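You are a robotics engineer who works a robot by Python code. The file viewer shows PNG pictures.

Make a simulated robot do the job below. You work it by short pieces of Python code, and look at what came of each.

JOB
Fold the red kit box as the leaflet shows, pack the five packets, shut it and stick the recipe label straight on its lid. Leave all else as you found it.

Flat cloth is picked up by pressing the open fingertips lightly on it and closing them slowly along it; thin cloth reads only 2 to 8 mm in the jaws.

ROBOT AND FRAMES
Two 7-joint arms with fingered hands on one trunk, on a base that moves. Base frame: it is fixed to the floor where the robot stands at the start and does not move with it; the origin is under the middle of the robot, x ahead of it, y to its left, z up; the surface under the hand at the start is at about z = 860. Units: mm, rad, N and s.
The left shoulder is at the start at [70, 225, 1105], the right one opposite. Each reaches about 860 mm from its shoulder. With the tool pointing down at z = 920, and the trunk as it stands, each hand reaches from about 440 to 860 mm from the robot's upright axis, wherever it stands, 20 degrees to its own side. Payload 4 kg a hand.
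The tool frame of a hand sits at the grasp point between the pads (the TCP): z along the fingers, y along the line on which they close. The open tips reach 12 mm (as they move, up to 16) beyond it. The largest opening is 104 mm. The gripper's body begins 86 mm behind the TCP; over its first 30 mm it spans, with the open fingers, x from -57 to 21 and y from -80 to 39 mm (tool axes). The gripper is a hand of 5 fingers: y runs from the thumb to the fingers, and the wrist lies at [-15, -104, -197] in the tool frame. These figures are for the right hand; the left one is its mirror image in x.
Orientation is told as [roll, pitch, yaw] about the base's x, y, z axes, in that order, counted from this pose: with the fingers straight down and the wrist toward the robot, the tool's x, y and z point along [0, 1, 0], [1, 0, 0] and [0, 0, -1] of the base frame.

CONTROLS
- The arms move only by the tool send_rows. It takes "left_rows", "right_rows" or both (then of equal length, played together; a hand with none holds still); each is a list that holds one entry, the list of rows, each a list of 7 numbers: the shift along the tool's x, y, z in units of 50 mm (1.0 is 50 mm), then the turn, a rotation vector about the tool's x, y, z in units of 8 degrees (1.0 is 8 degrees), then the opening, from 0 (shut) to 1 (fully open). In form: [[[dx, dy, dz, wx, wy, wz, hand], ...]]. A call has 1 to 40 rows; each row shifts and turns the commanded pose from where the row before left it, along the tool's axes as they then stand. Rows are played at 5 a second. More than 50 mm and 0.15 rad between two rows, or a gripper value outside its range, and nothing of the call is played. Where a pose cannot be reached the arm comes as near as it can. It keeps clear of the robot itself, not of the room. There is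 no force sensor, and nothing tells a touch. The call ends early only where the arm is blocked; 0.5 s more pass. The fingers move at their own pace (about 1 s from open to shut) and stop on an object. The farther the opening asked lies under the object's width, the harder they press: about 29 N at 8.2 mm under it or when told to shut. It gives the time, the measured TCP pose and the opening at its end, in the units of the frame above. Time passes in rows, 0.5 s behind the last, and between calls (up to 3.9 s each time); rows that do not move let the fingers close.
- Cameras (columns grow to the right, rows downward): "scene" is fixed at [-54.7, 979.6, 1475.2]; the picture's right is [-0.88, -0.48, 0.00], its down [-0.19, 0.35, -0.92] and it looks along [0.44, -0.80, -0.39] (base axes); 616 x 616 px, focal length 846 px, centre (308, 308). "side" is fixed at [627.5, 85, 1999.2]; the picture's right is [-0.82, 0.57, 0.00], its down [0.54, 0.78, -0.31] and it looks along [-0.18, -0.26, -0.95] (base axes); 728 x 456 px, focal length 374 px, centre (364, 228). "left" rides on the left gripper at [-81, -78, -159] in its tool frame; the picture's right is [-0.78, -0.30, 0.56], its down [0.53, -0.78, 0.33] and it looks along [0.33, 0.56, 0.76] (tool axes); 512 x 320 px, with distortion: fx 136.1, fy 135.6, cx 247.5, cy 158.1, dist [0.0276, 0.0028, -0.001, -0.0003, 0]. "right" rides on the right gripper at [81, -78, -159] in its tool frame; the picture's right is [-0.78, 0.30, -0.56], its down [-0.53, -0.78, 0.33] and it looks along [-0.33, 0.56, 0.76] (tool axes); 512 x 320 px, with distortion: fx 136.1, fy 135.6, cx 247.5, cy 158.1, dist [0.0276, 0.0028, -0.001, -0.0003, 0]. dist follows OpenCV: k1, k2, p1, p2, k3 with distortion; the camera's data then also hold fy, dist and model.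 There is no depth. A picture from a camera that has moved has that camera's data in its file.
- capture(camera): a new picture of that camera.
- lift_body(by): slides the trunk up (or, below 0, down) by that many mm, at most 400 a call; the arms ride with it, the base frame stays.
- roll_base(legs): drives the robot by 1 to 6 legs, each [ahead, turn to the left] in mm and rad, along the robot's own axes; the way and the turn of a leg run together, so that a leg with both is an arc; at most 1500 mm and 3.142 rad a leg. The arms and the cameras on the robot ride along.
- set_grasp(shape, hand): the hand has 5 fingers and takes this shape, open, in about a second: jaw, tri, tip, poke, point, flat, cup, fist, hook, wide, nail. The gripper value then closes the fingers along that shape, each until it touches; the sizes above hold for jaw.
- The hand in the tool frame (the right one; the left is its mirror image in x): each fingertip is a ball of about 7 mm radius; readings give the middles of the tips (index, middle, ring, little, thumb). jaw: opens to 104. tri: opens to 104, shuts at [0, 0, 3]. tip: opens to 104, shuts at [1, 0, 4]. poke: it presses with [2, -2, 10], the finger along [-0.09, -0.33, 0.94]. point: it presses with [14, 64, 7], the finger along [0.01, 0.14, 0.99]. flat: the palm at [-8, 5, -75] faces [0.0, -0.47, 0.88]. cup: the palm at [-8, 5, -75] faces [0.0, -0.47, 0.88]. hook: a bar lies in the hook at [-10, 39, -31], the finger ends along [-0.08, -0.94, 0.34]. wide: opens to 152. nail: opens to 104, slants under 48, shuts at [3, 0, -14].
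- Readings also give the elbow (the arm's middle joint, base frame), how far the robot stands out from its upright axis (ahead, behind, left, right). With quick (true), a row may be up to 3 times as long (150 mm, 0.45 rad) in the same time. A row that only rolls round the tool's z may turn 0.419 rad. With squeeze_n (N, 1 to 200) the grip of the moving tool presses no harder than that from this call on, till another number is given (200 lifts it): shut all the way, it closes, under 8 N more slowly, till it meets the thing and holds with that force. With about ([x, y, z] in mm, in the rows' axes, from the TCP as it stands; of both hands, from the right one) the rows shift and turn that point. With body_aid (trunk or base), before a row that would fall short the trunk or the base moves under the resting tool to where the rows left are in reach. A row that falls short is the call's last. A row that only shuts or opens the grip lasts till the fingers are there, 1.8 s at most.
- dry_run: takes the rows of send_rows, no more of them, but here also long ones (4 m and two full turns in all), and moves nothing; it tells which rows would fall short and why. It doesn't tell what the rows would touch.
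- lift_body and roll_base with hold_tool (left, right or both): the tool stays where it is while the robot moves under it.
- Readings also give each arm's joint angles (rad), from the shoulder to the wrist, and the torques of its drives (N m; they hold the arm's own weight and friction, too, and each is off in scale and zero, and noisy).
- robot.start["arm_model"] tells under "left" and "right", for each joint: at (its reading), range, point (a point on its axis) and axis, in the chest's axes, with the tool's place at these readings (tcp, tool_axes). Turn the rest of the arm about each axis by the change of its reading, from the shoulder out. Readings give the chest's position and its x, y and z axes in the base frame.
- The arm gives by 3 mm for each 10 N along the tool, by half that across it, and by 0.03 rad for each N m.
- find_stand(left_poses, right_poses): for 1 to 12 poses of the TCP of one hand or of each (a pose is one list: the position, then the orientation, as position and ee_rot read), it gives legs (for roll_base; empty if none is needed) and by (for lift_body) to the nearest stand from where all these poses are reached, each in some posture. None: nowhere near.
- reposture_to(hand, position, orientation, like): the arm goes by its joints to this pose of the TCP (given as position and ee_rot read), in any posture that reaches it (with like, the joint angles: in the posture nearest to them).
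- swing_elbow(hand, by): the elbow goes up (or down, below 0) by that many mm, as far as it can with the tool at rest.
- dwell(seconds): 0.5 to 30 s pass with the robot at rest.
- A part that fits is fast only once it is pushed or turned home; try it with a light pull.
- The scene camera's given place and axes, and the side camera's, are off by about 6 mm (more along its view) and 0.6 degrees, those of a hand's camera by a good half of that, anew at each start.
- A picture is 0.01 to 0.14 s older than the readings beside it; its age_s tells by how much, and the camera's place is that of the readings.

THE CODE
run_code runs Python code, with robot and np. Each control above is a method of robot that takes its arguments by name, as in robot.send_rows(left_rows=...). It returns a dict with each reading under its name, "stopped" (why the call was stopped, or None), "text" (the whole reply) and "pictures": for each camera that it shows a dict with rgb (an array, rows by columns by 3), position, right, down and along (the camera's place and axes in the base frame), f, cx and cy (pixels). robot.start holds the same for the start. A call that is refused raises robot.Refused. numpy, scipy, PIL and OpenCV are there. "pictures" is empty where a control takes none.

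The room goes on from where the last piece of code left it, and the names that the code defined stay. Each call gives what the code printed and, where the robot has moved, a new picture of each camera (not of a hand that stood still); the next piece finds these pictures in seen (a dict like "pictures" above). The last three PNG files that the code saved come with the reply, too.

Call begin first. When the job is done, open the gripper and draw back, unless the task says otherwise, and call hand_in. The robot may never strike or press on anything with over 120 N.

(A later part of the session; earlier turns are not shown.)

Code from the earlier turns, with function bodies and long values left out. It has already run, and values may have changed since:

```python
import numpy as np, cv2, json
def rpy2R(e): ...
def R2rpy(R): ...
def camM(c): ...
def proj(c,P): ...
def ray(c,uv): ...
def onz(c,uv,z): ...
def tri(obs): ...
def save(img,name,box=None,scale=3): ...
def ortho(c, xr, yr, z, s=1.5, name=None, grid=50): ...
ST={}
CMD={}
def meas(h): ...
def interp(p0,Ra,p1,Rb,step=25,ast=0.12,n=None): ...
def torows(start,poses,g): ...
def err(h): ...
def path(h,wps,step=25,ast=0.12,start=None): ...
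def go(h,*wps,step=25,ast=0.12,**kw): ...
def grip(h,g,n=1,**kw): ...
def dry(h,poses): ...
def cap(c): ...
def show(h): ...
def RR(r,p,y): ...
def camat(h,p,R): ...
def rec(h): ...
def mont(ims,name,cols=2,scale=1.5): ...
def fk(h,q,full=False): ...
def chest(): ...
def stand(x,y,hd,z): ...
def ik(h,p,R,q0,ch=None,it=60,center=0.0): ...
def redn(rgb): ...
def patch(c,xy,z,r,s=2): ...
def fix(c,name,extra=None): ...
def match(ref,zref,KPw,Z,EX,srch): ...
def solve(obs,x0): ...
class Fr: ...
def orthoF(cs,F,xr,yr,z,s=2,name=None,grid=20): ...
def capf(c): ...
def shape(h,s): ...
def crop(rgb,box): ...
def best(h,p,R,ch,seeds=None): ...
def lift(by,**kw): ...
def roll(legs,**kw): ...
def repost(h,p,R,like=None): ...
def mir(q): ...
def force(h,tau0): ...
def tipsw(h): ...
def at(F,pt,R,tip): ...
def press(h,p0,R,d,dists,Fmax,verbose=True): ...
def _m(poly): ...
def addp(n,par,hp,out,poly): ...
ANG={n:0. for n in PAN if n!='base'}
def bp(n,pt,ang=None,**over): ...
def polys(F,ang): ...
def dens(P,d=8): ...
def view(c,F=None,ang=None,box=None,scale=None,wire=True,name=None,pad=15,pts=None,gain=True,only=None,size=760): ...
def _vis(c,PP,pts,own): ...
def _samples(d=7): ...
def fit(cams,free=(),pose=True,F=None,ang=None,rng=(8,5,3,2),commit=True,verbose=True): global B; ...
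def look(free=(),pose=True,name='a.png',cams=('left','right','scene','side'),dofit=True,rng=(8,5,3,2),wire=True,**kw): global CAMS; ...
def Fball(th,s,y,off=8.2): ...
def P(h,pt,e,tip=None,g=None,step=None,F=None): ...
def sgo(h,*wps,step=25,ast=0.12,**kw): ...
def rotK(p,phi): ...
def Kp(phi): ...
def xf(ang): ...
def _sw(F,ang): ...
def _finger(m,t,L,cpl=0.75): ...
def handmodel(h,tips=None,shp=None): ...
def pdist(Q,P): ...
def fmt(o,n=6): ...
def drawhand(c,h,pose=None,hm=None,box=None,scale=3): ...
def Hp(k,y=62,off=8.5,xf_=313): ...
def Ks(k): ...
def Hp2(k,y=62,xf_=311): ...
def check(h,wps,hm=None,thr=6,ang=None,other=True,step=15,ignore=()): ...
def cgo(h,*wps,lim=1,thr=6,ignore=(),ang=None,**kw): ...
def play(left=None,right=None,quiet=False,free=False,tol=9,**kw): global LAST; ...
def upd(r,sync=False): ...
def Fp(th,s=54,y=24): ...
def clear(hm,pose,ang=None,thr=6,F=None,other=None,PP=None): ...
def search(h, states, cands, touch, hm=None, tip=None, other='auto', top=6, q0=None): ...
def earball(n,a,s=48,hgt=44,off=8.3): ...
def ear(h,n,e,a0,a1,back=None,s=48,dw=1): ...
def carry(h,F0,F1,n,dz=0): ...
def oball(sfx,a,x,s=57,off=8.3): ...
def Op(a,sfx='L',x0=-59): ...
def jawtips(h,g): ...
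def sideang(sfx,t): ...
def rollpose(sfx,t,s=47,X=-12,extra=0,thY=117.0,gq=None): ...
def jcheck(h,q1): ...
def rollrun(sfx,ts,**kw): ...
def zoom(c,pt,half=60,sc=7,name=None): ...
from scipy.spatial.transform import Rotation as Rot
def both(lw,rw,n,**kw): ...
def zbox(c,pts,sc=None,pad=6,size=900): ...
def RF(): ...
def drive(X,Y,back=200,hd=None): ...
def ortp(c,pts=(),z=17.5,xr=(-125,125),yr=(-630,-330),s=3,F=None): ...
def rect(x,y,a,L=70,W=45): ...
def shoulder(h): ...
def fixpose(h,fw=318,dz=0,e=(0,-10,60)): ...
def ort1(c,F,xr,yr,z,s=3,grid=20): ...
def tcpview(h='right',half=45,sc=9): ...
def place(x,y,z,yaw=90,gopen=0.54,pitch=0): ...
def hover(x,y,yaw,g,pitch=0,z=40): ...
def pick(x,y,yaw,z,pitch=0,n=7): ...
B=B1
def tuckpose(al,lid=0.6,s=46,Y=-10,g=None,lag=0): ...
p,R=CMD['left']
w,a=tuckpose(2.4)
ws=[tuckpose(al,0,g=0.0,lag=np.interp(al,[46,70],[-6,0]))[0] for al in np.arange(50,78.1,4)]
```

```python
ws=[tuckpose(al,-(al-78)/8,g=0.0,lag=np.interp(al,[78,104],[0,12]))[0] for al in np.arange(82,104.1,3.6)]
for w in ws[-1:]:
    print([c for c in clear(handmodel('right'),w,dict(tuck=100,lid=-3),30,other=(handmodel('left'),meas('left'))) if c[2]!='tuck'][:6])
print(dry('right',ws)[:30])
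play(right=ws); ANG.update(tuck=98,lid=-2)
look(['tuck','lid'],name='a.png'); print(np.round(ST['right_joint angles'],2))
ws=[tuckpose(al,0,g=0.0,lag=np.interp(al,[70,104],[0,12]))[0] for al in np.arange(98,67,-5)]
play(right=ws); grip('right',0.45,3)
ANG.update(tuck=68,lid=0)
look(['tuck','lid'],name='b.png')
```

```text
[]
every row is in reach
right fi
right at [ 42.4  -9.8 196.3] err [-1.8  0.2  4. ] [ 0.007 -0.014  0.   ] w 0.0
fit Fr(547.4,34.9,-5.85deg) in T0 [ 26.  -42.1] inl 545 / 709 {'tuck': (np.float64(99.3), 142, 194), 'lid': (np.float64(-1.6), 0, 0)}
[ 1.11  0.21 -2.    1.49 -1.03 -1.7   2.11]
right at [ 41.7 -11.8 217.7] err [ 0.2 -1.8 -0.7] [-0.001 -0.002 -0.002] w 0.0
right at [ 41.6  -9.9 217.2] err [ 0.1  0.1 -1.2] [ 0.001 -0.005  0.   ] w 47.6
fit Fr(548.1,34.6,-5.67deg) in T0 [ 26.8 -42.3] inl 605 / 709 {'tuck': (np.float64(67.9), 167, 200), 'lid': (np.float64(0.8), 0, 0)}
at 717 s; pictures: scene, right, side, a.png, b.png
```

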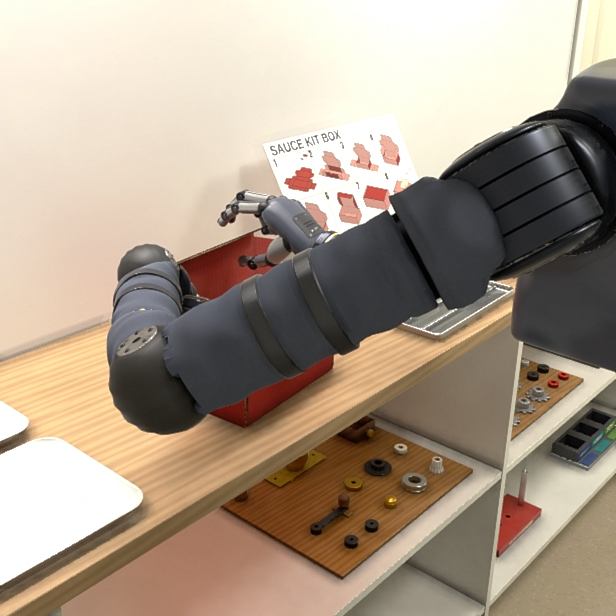

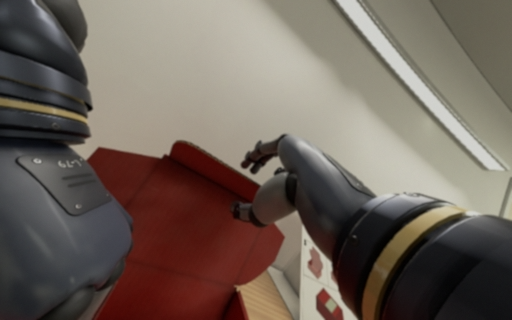

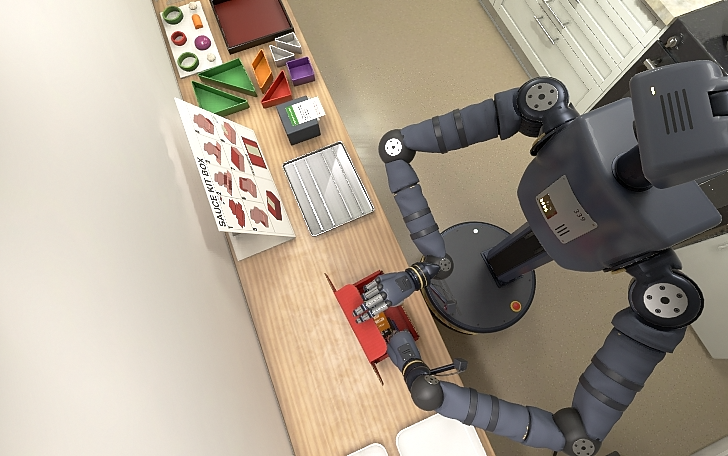

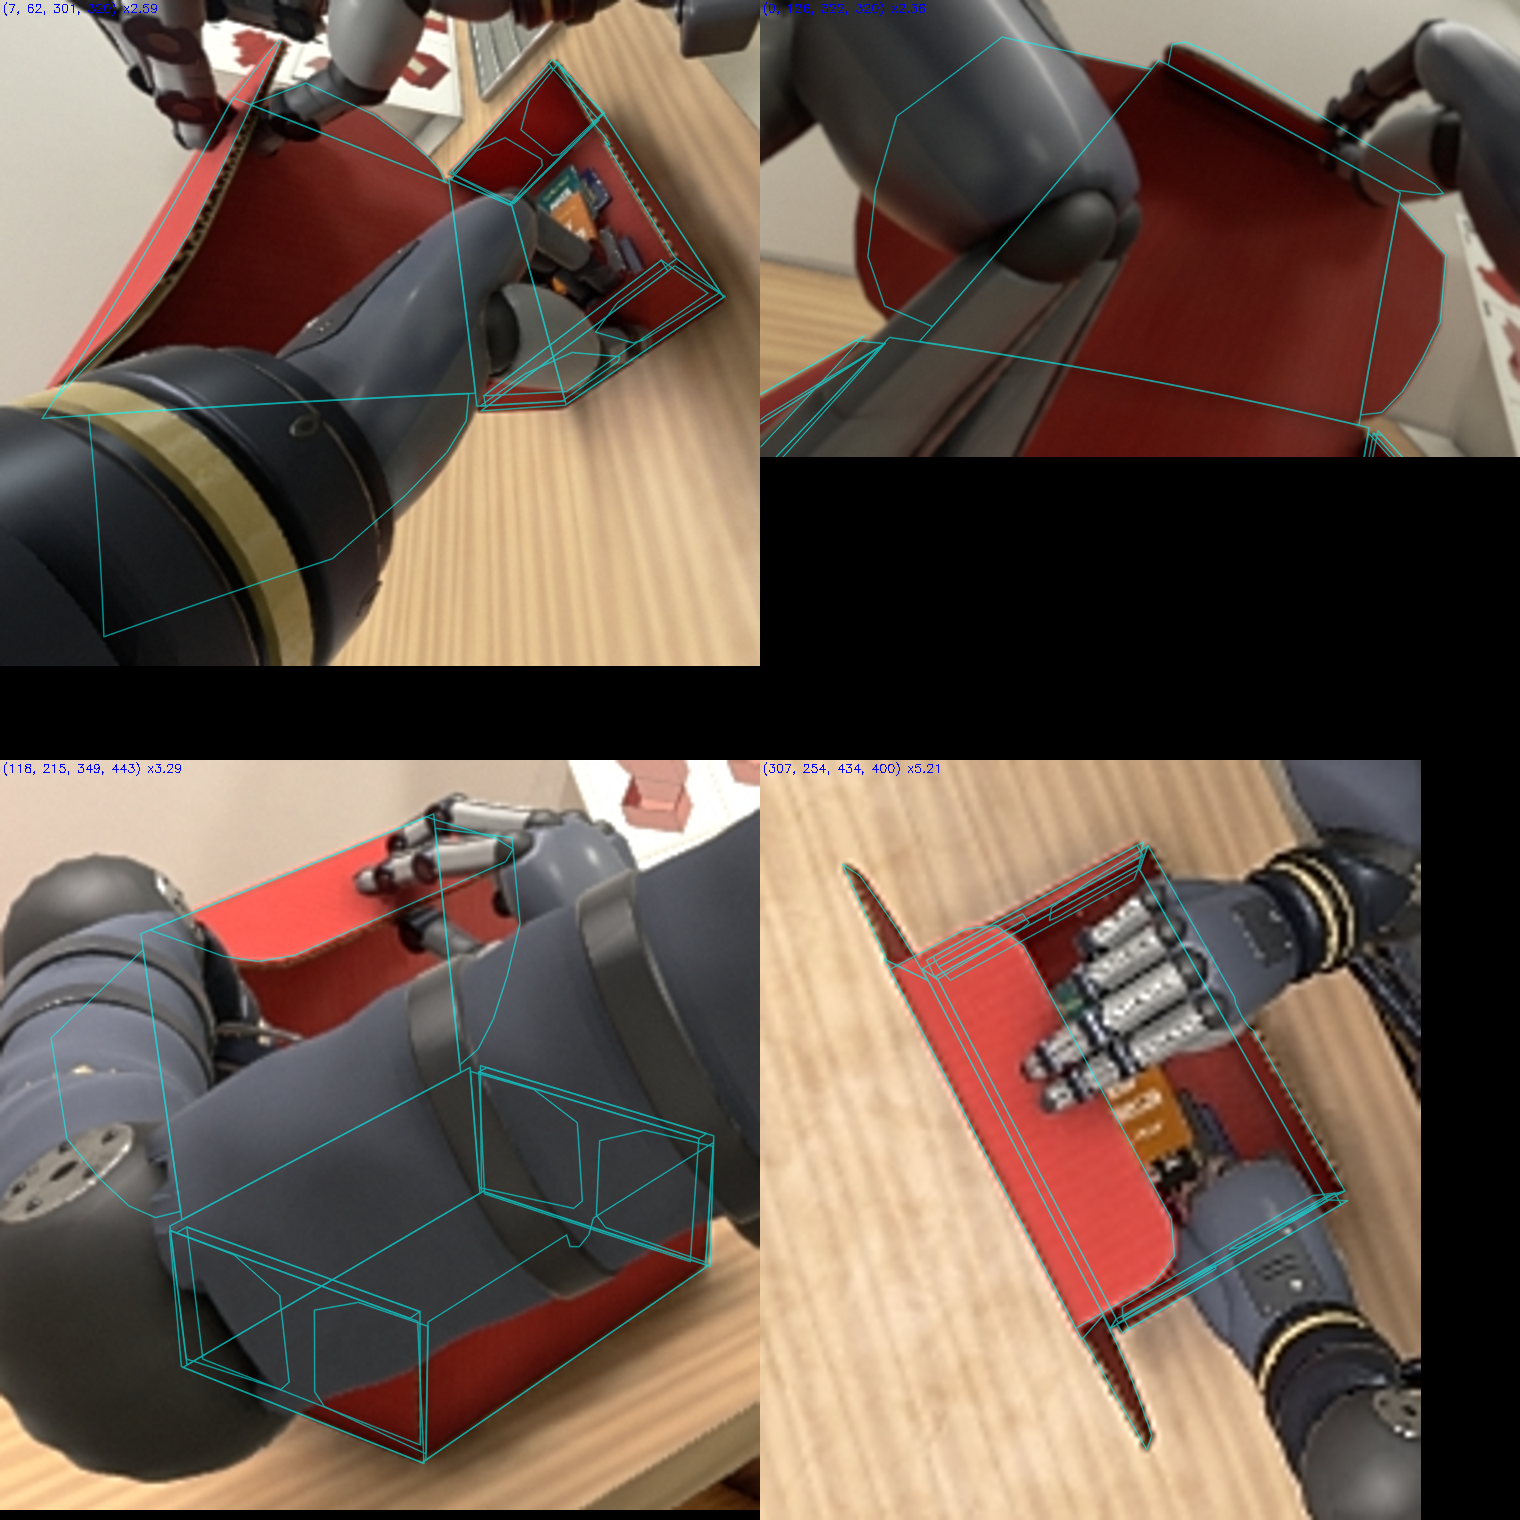

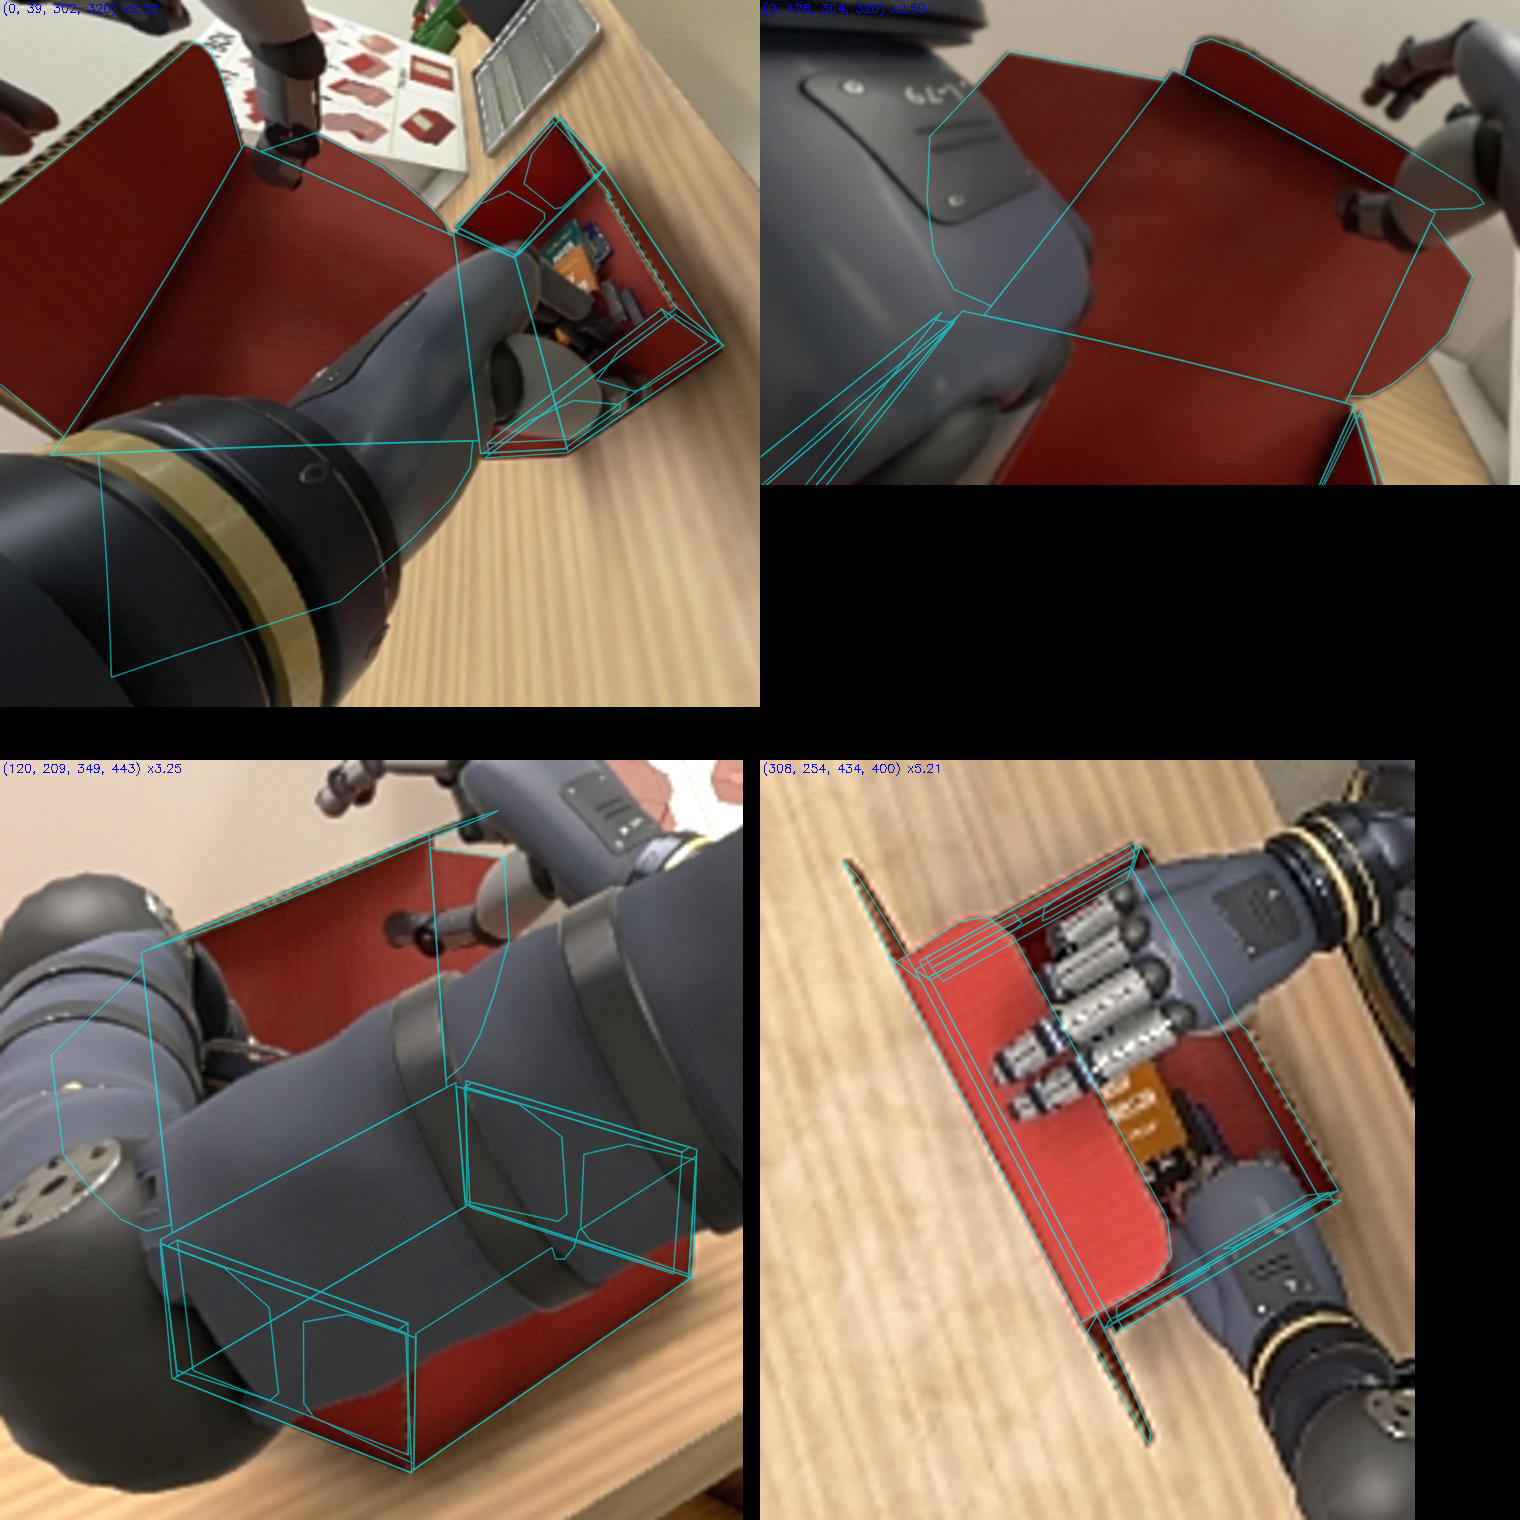

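```python
p,R=CMD['right']
cgo('right',(p-R[:,2]*55,R,0.45),(B.w([-30,-120,260]),B.r(0,-45,20),0.45),(B.w([0,-230,230]),B.r(0,-15,45),0.45),free=True,ignore=('tuck',))
print(np.round(ST['right_joint angles'],2))
shape('right','point')
def wball(sfx,gam,u=56,s=43,off=8.2,**a):
    sg=1 if sfx=='L' else -1; return bp('w'+sfx,[134+u,sg*(98+s),-off],**{'w'+sfx:gam,**a})
sts=[(wball('R',g),{'wR':g}) for g in (0,25,50,75,105)]
print([s[0].round(0) for s in sts])
cands=[(r,p,y) for r in (-20,0,20) for p in (-45,-30,-15,0,15) for y in (30,45,60,75,90,105,120)]
search('right',sts,cands,lambda part,pan:part=='idx3' and pan=='wR',top=10)
```

```text
right clearance: ok
right at [ 1.000e-01 -2.296e+02  2.287e+02] err [ 0.1  0.4 -1.3] [0.002 0.003 0.003] w 47.6
[ 1.3   1.07 -1.31  1.75  1.72 -0.74 -0.35]
[array([  84., -141.,  124.]), array([  65., -140.,  125.]), array([  48., -132.,  126.]), array([  37., -117.,  127.]), array([ 32., -95., 127.])]
(20, -30, 60) (2.1, 'idx2', 'wR') joint margin 0.41
(20, -15, 45) (1.9, 'idx2', 'wR') joint margin 0.92
(20, 0, 30) (1.0, 'idx2', 'wR') joint margin 0.86
(20, -15, 60) (0.9, 'idx2', 'wR') joint margin 0.61
(20, 0, 45) (-1.7, 'idx2', 'wR') joint margin 0.88
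(20, -30, 45) (-1.8, 'idx2', 'wR') joint margin 0.86
(20, -15, 30) (-2.1, 'idx2', 'wR') joint margin 0.80
(20, 15, 30) (-2.6, 'idx2', 'wR') joint margin 0.83
(20, -45, 45) (-3.8, 'idx2', 'wR') joint margin 0.69
(-20, -45, 45) (-4.3, 'idx2', 'wR') joint margin 0.73
at 723 s; pictures: scene, right, side
```

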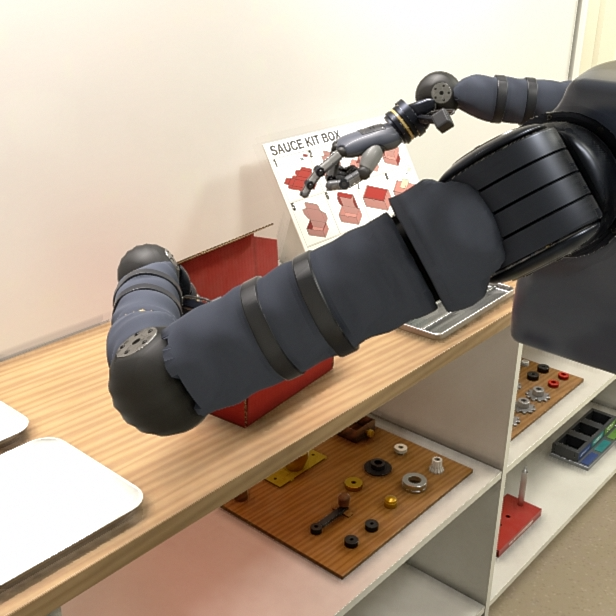

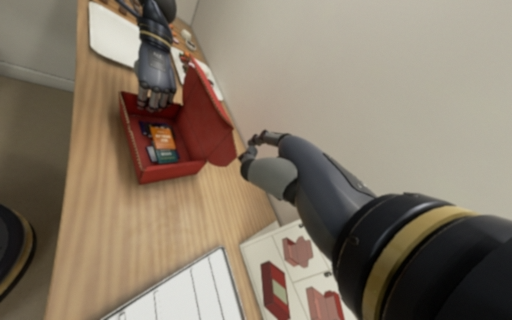

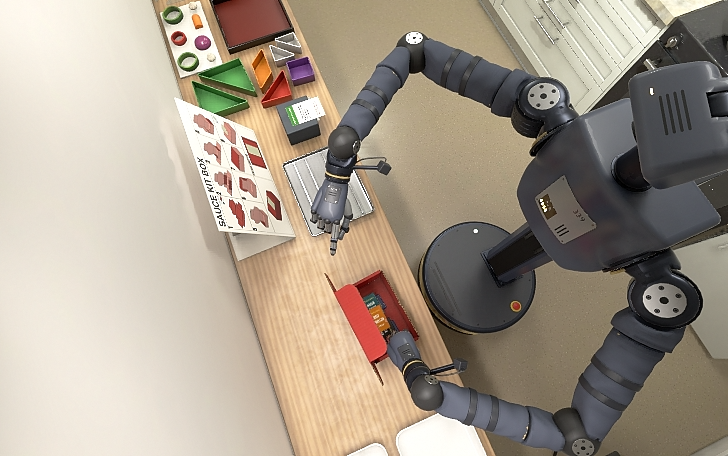

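```python
hm=handmodel('right'); oth=(handmodel('left'),meas('left'))
for e in [(20,-15,50),(25,-25,65),(30,-20,55),(25,-25,55)]:
    print(e)
    for g in (0,25,50,75,105):
        w=P('right',wball('R',g),e)
        print('  ',g,[c for c in clear(hm,w,{'wR':g},16,other=oth) if c[1]!='idx3'][:5])
    w=P('right',wball('R',0),e); print(B.b(w[0]).round(0),B.b(w[0]+w[1]@np.array([-15,-104,-197])).round(0),(B.R.T@w[1][:,2]).round(2))
```

```text
(20, -15, 50)
   0 [(3.1, 'idx2', 'wR'), (3.7, 'idx1', 'wR'), (11.1, 'th3', 'wR')]
   25 [(5.9, 'idx2', 'wR'), (10.4, 'idx1', 'wR'), (12.8, 'th3', 'wR')]
   50 [(6.2, 'idx2', 'wR'), (15.8, 'idx1', 'wR')]
   75 [(5.1, 'idx2', 'wR')]
   105 [(2.3, 'idx2', 'wR'), (15.5, 'idx1', 'wR')]
[  56. -195.  103.] [  24. -360.  250.] [-0.11  0.41 -0.91]
(25, -25, 65)
   0 [(5.6, 'idx2', 'wR'), (10.8, 'idx1', 'wR'), (14.1, 'th3', 'wR')]
   25 [(7.8, 'idx2', 'wR')]
   50 [(8.3, 'idx2', 'wR')]
   75 [(7.1, 'idx2', 'wR')]
   105 [(3.7, 'idx2', 'wR')]
[  72. -196.   92.] [  89. -388.  204.] [-0.22  0.53 -0.82]
(30, -20, 55)
   0 [(6.9, 'idx2', 'wR'), (11.8, 'idx1', 'wR'), (12.8, 'th3', 'wR')]
   25 [(9.2, 'idx2', 'wR')]
   50 [(9.5, 'idx2', 'wR')]
   75 [(7.9, 'idx2', 'wR')]
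   105 [(3.9, 'idx2', 'wR')]
[  61. -194.   96.] [  65. -384.  213.] [-0.24  0.53 -0.81]
(25, -25, 55)
   0 [(4.2, 'idx2', 'wR'), (8.2, 'idx1', 'wR'), (13.5, 'th3', 'wR')]
   25 [(7.2, 'idx2', 'wR'), (15.2, 'idx1', 'wR')]
   50 [(8.5, 'idx2', 'wR')]
   75 [(8.0, 'idx2', 'wR')]
   105 [(5.3, 'idx2', 'wR')]
[  63. -193.   92.] [  46. -385.  204.] [-0.13  0.56 -0.82]
at 723 s; pictures: none, as the robot has not moved
```

```python
eW={'R':(27,-23,57),'L':(-27,-23,-57)}
def Wp(sfx,g,**k):
    h='left' if sfx=='L' else 'right'; pt=wball(sfx,g,**k); pt=pt+np.array([-np.interp(g,[0,15,50,85],[0,6,7,0]),0,0]); return P(h,pt,eW[sfx])
e=eW['R']
cgo('right',P('right',(70,-215,170),e),P('right',(100,-195,126),e),P('right',(98,-141,124),e),free=True)
print(np.round(ST['right_joint angles'],2),B.b(tipsw('right')[0]).round(1))
ws=[Wp('R',g) for g in np.arange(-10,55.1,5)]; print(dry('right',ws+[Wp('R',80),Wp('R',106)])[:30])
play(right=ws); ANG.update(wR=48,lid=9)
look(['wR','lid'],name='b.png'); print(ANG['K'])
```

```text
right clearance: ok
right hand would fall short: row 6, 7, 8 (row 6: the arm is stretched; short by 15.0 mm and 0.0 rad; the last pose is in reach with the trunk moved by -50.0 mm; with body_aid the robot looks for a place from which the rows are in reach)
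right fingertips at the last pose, as now bent (base frame): [[635.0, -113.0, 988.0], [617.0, -204.0, 990.0], [629.0, -216.0, 988.0], [639.0, -223.0, 983.0], [616.0, -149.0, 997.0]]
Traceback (most recent call last):
  File "code125", line 5, in <module>
    cgo('right',P('right',(70,-215,170),e),P('right',(100,-195,126),e),P('right',(98,-141,124),e),free=True)
    ~~~^^^^^^^^^^^^^^^^^^^^^^^^^^^^^^^^^^^^^^^^^^^^^^^^^^^^^^^^^^^^^^^^^^^^^^^^^^^^^^^^^^^^^^^^^^^^^^^^^^^^^
  File "code39", line 11, in cgo
    return sgo(h,*wps,**kw)
  File "code23", line 9, in sgo
    if not t.startswith('every'): print(t); raise RuntimeError('not in reach')
                                            ^^^^^^^^^^^^^^^^^^^^^^^^^^^^^^^^^^
RuntimeError: not in reach
at 723 s; pictures: scene, side
```

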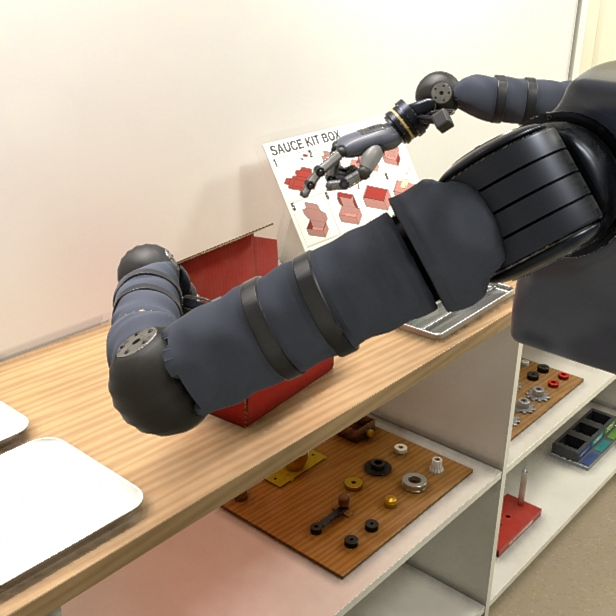

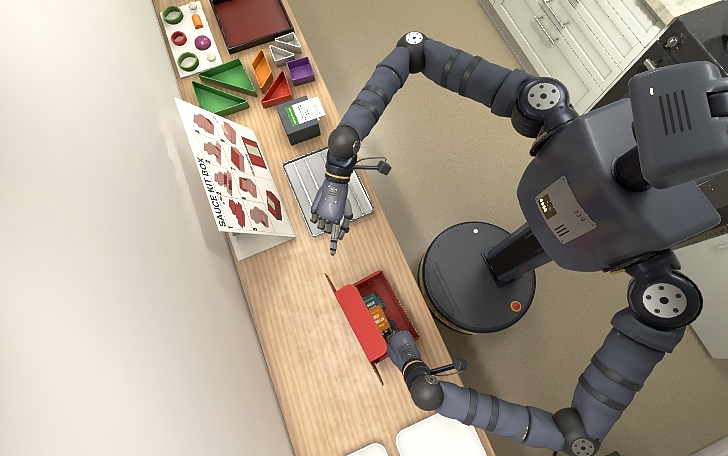

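```python
eW={'R':(24,-17,47),'L':(-24,-17,-47)}
e=eW['R']
cgo('right',P('right',(70,-195,175),e),P('right',(95,-178,130),e),P('right',(96,-141,124),e),free=True)
print(np.round(ST['right_joint angles'],2),B.b(tipsw('right')[0]).round(1))
ws=[Wp('R',g) for g in np.arange(-10,55.1,5)]; print(dry('right',ws+[Wp('R',80),Wp('R',106)])[:30])
play(right=ws); ANG.update(wR=48,lid=9)
look(['wR','lid'],name='b.png'); print(ANG['K'])
```

```text
right clearance: ok
right at [  63.4 -189.9   99.9] err [-1.7  2.4 -0.4] [-0.003  0.004 -0.002] w 96.0
[ 1.07  0.58 -1.16  0.89  2.2  -1.05 -0.96] [  94.1 -139.5  123.6]
every row is in reach
right fi
right at [   9.2 -181.9  103.4] err [ 0.5 -1.2  1. ] [ 0.003  0.001 -0.008] w 0.0
fit Fr(538.0,34.5,-10.52deg) in T0 [ 16.8 -44.2] inl 717 / 985 {'wR': (np.float64(23.3), 45, 62), 'lid': (np.float64(9.2), 0, 0)}
85.42223624606477
at 729 s; pictures: scene, right, side, b.png
```

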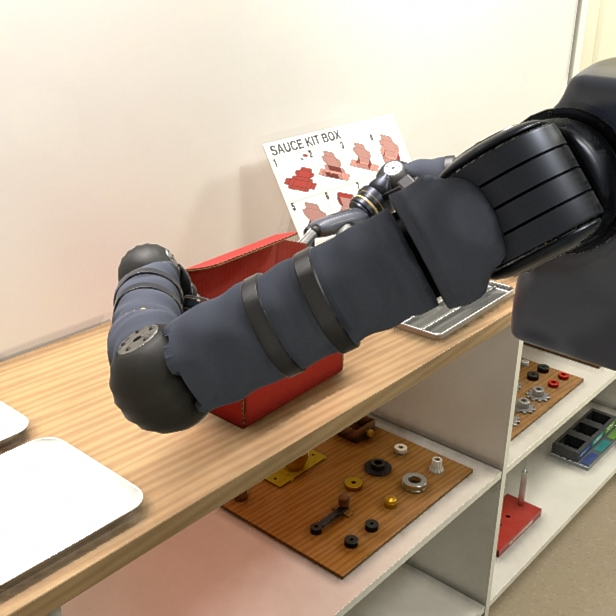

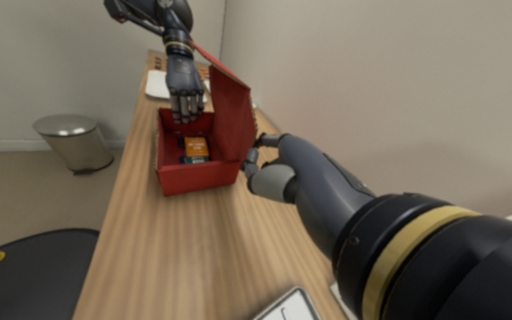

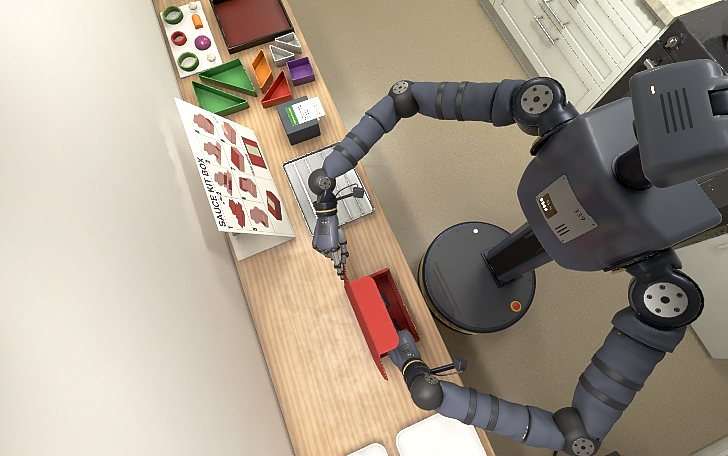

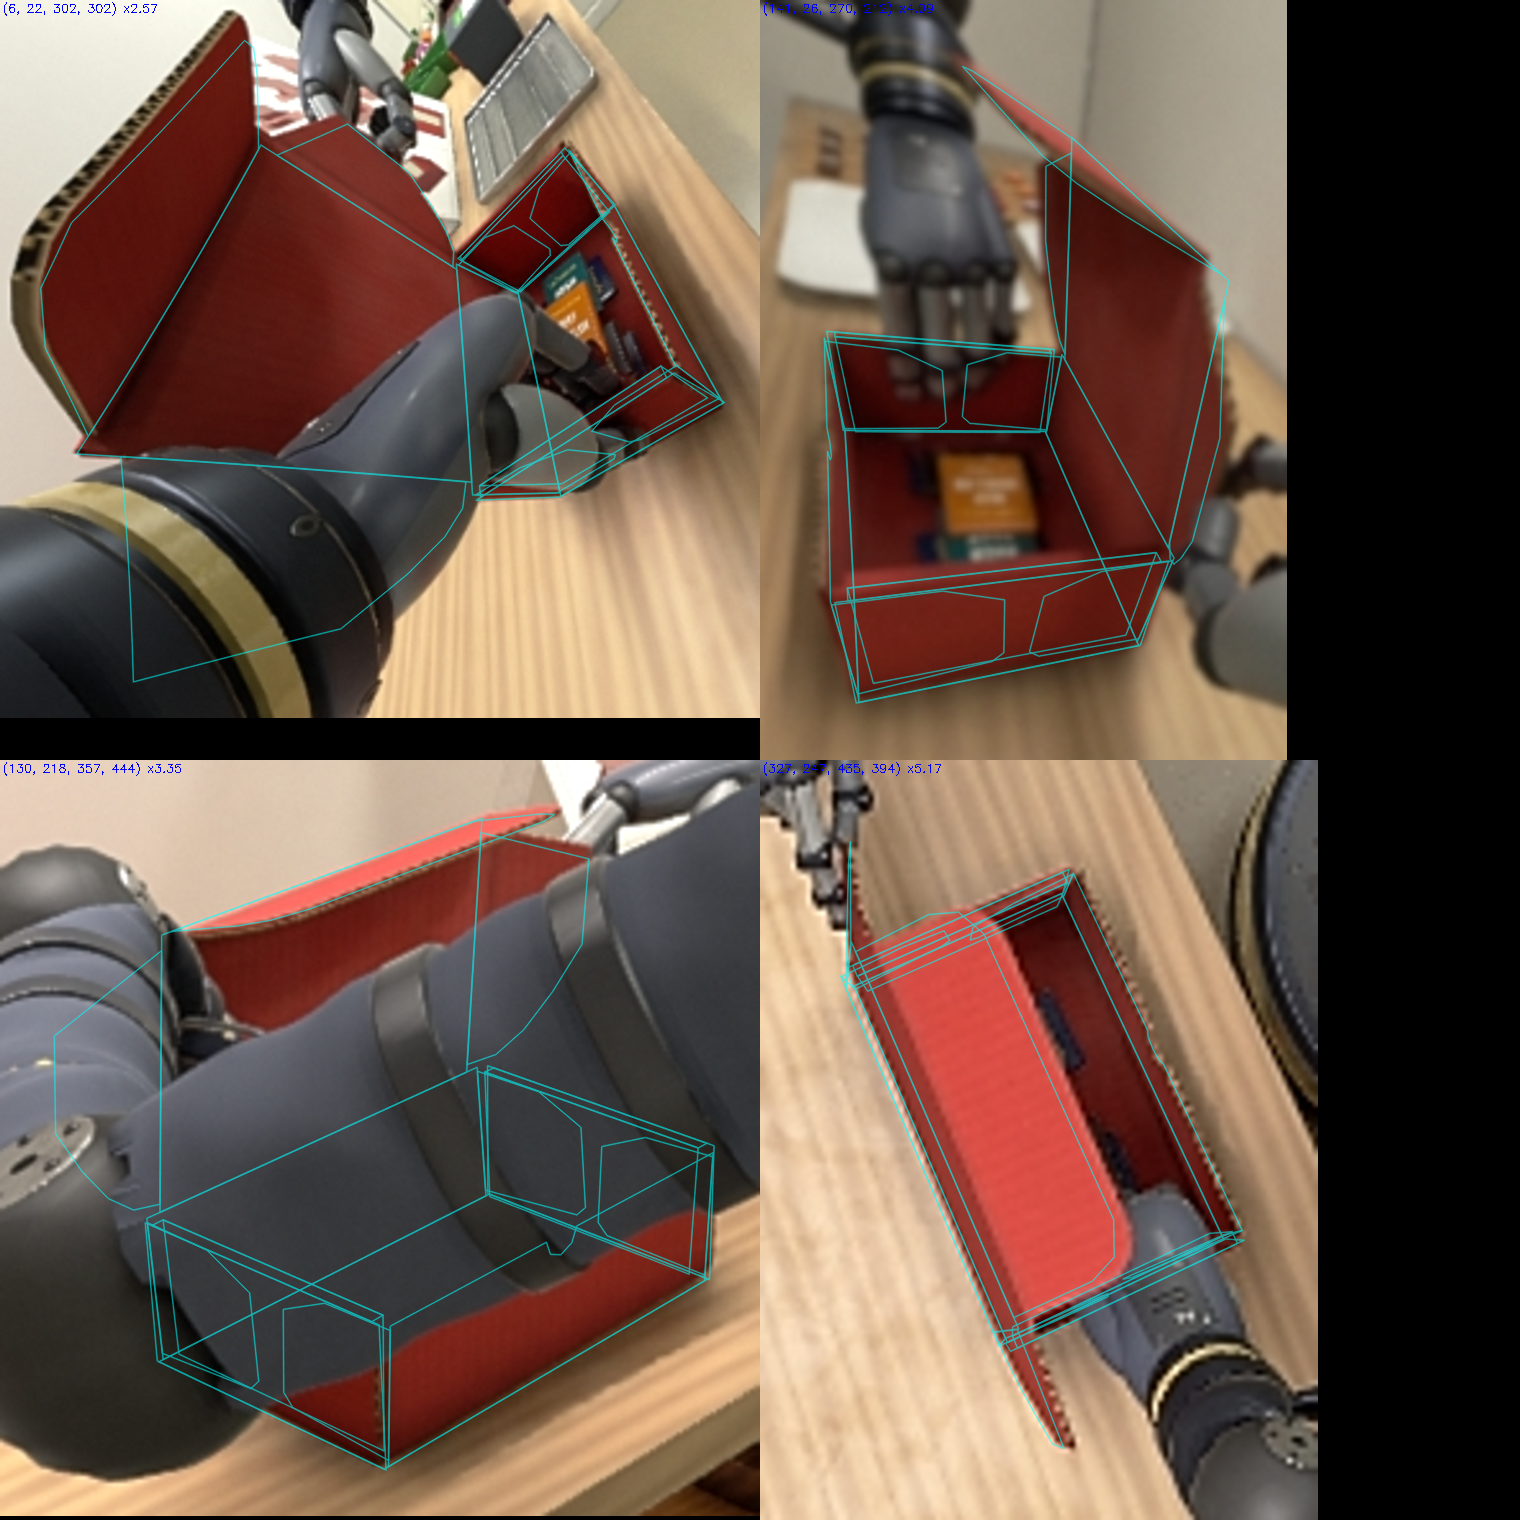

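```python
ANG.update(K=88,lid=10,wR=25)
look(['wR','lid','K'],name='b.png'); look(['wR','lid','K'],name='b.png')
print(B.b(tipsw('right')[0]).round(1), wball('R',ANG['wR']).round(1), wball('R',ANG['wR'],s=33).round(1))
print([c for c in clear(handmodel('left'),meas('left'),None,15)])
```

```text
fit Fr(538.3,34.0,-11.05deg) in T0 [ 17.2 -44.6] inl 756 / 1036 {'wR': (np.float64(16.0), 37, 62), 'lid': (np.float64(2.7), 0, 0), 'K': (np.float64(91.0), 44, 51)}
fit Fr(538.3,34.0,-11.11deg) in T0 [ 17.2 -44.6] inl 765 / 1033 {'wR': (np.float64(15.6), 37, 61), 'lid': (np.float64(2.4), 0, 0), 'K': (np.float64(91.3), 46, 50)}
[  62.1 -123.8  127.4] [  58.3 -141.6  124. ] [  61.  -132.   124.2]
[(-2.8, 'th3', 'oL'), (-1.8, 'idx3', 'iL'), (-0.8, 'lit3', 'iL'), (-0.8, 'ring3', 'iL'), (-0.3, 'idx3', 'feL'), (-0.0, 'mid3', 'iL'), (1.0, 'mid3', 'feL'), (2.1, 'lit3', 'rL'), (2.4, 'th3', 'feL'), (2.5, 'lit3', 'keL'), (2.5, 'th2', 'oL'), (3.0, 'lit2', 'iL'), (3.0, 'lit2', 'rL'), (3.3, 'ring3', 'keL'), (3.5, 'idx2', 'iL'), (3.7, 'th3', 'iL'), (4.4, 'idx2', 'feL'), (4.7, 'idx3', 'oL'), (4.8, 'th2', 'rL'), (5.7, 'lit3', 'oL'), (5.7, 'ring3', 'oL'), (5.8, 'ring3', 'feL'), (6.5, 'mid3', 'oL'), (6.9, 'idx2', 'rL'), (7.1, 'th3', 'rL'), (8.4, 'th2', 'feL'), (8.8, 'idx3', 'rL'), (8.9, 'ring2', 'iL'), (9.0, 'th2', 'iL'), (9.4, 'lit2', 'oL'), (10.0, 'idx2', 'oL'), (10.7, 'lit2', 'keL'), (11.6, 'mid2', 'iL'), (12.1, 'ring2', 'rL'), (12.2, 'mid2', 'feL'), (12.4, 'ring3', 'rL'), (12.6, 'mid3', 'keL'), (13.4, 'ring2', 'feL'), (13.8, 'ring2', 'keL'), (14.0, 'idx1', 'iL'), (14.0, 'idx1', 'rL')]
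at 729 s; pictures: b.png
```

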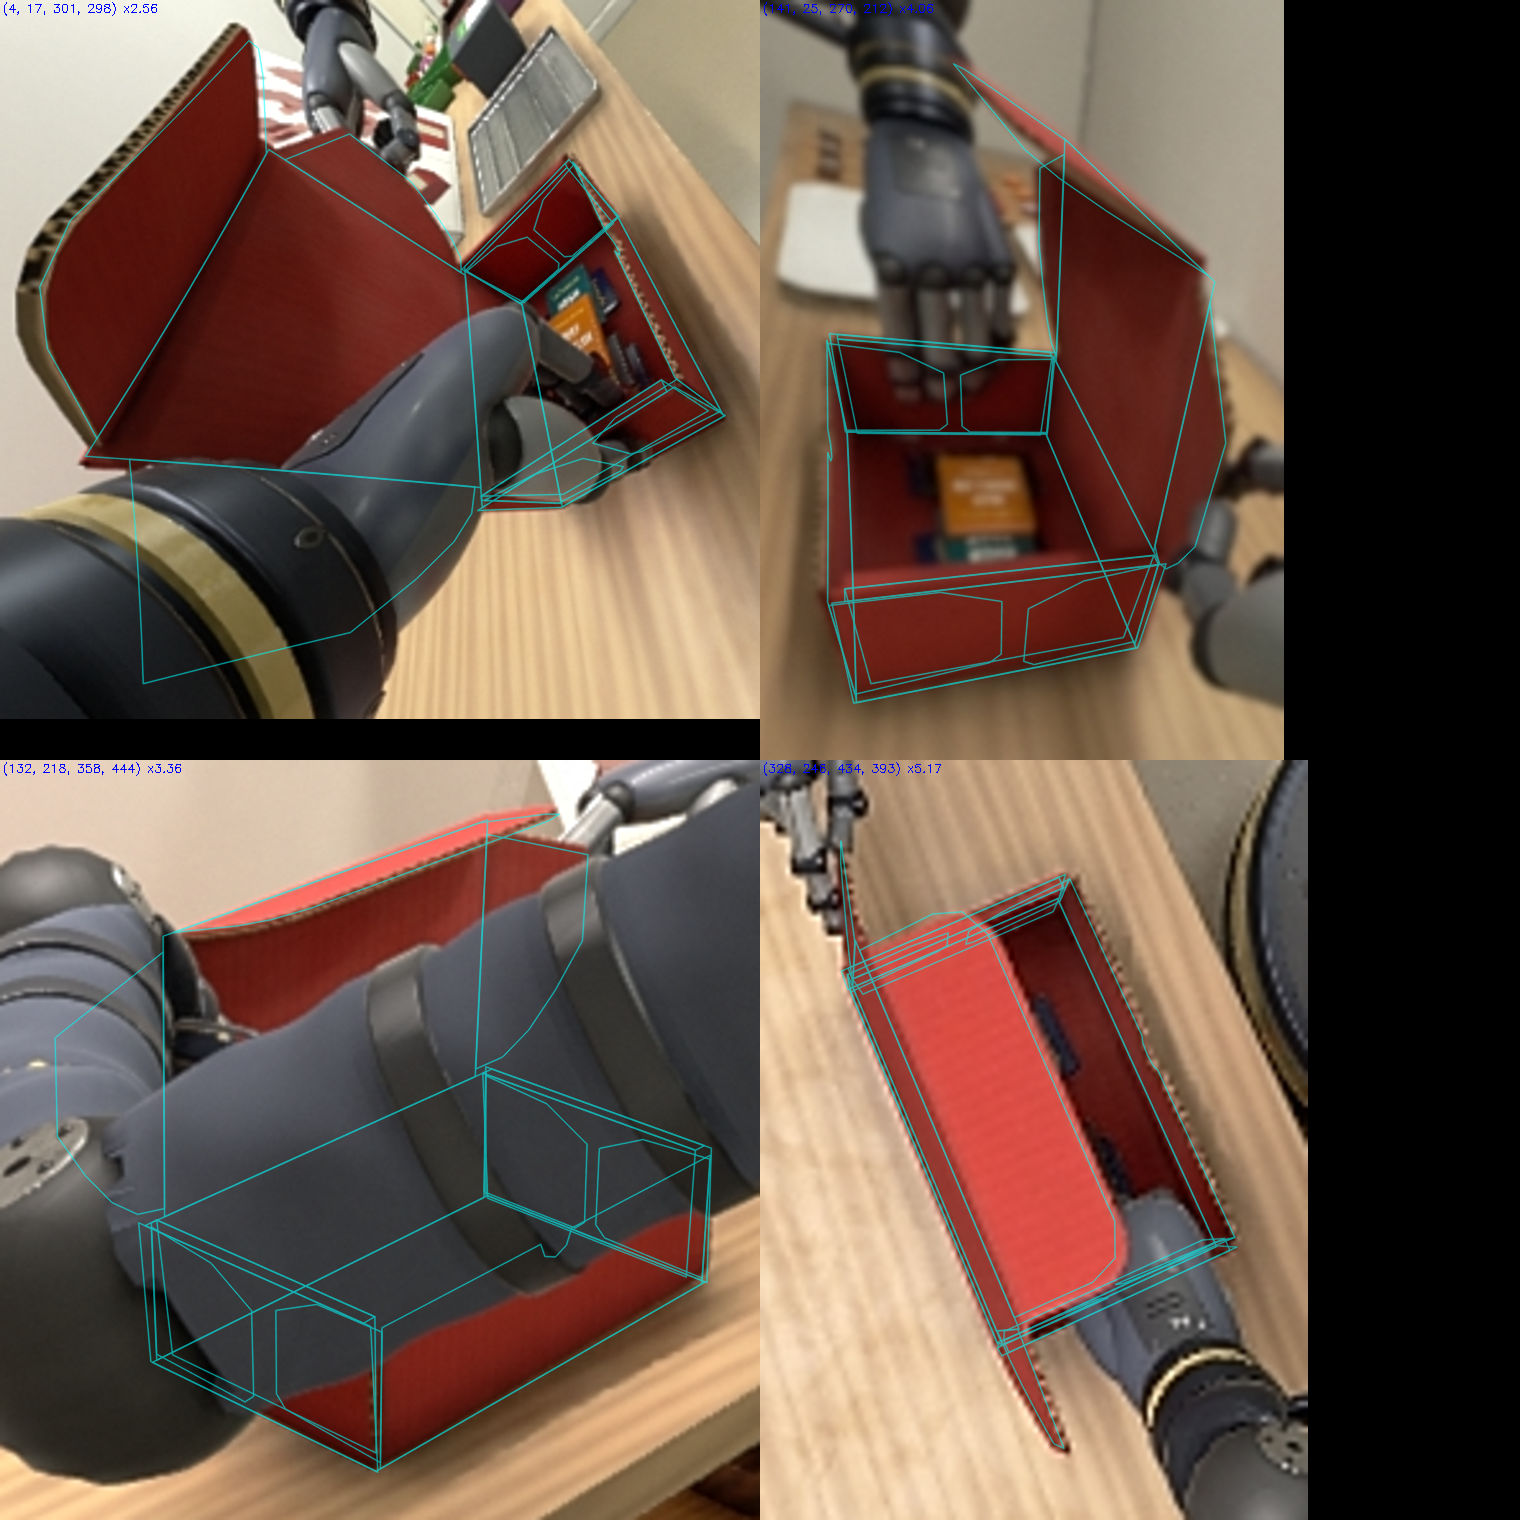

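```python
def Wq(sfx,g,Xc,s=46,z=123):
    sg=1 if sfx=='L' else -1; a=np.radians(g); h='left' if sg>0 else 'right'
    pt=np.array([Xc-s*np.sin(a)+8.2*np.cos(a), sg*(98+s*np.cos(a)+8.2*np.sin(a)), z]); return P(h,pt,eW[sfx])
go('right',P('right',(72,-135,125),eW['R']),P('right',(68,-146,123),eW['R']),step=6)
ws=[Wq('R',g,np.interp(g,[10,30,60],[66,61,62])) for g in np.arange(12,60.1,4)]
play(right=ws); ANG.update(wR=52,lid=4,K=90)
look(['wR','lid','K'],name='b.png'); print(B.b(tipsw('right')[0]).round(1), wball('R',ANG['wR'],s=46).round(1))
```

```text
right at [  36.9 -196.5   99.3] err [-0.2  0.9  0. ] [-0.003 -0.002  0.002] w 0.0
right at [  -3.4 -179.   101. ] err [1.2 0.4 1.7] [-0.    -0.003 -0.002] w 96.2
fit Fr(535.6,34.5,-12.70deg) in T0 [ 14.5 -44.6] inl 783 / 1064 {'wR': (np.float64(39.8), 72, 97), 'lid': (np.float64(2.2), 0, 0), 'K': (np.float64(93.9), 45, 54)}
[  33.3 -127.6  124.9] [  33.5 -138.6  121.5]
at 733 s; pictures: scene, right, side, b.png
```

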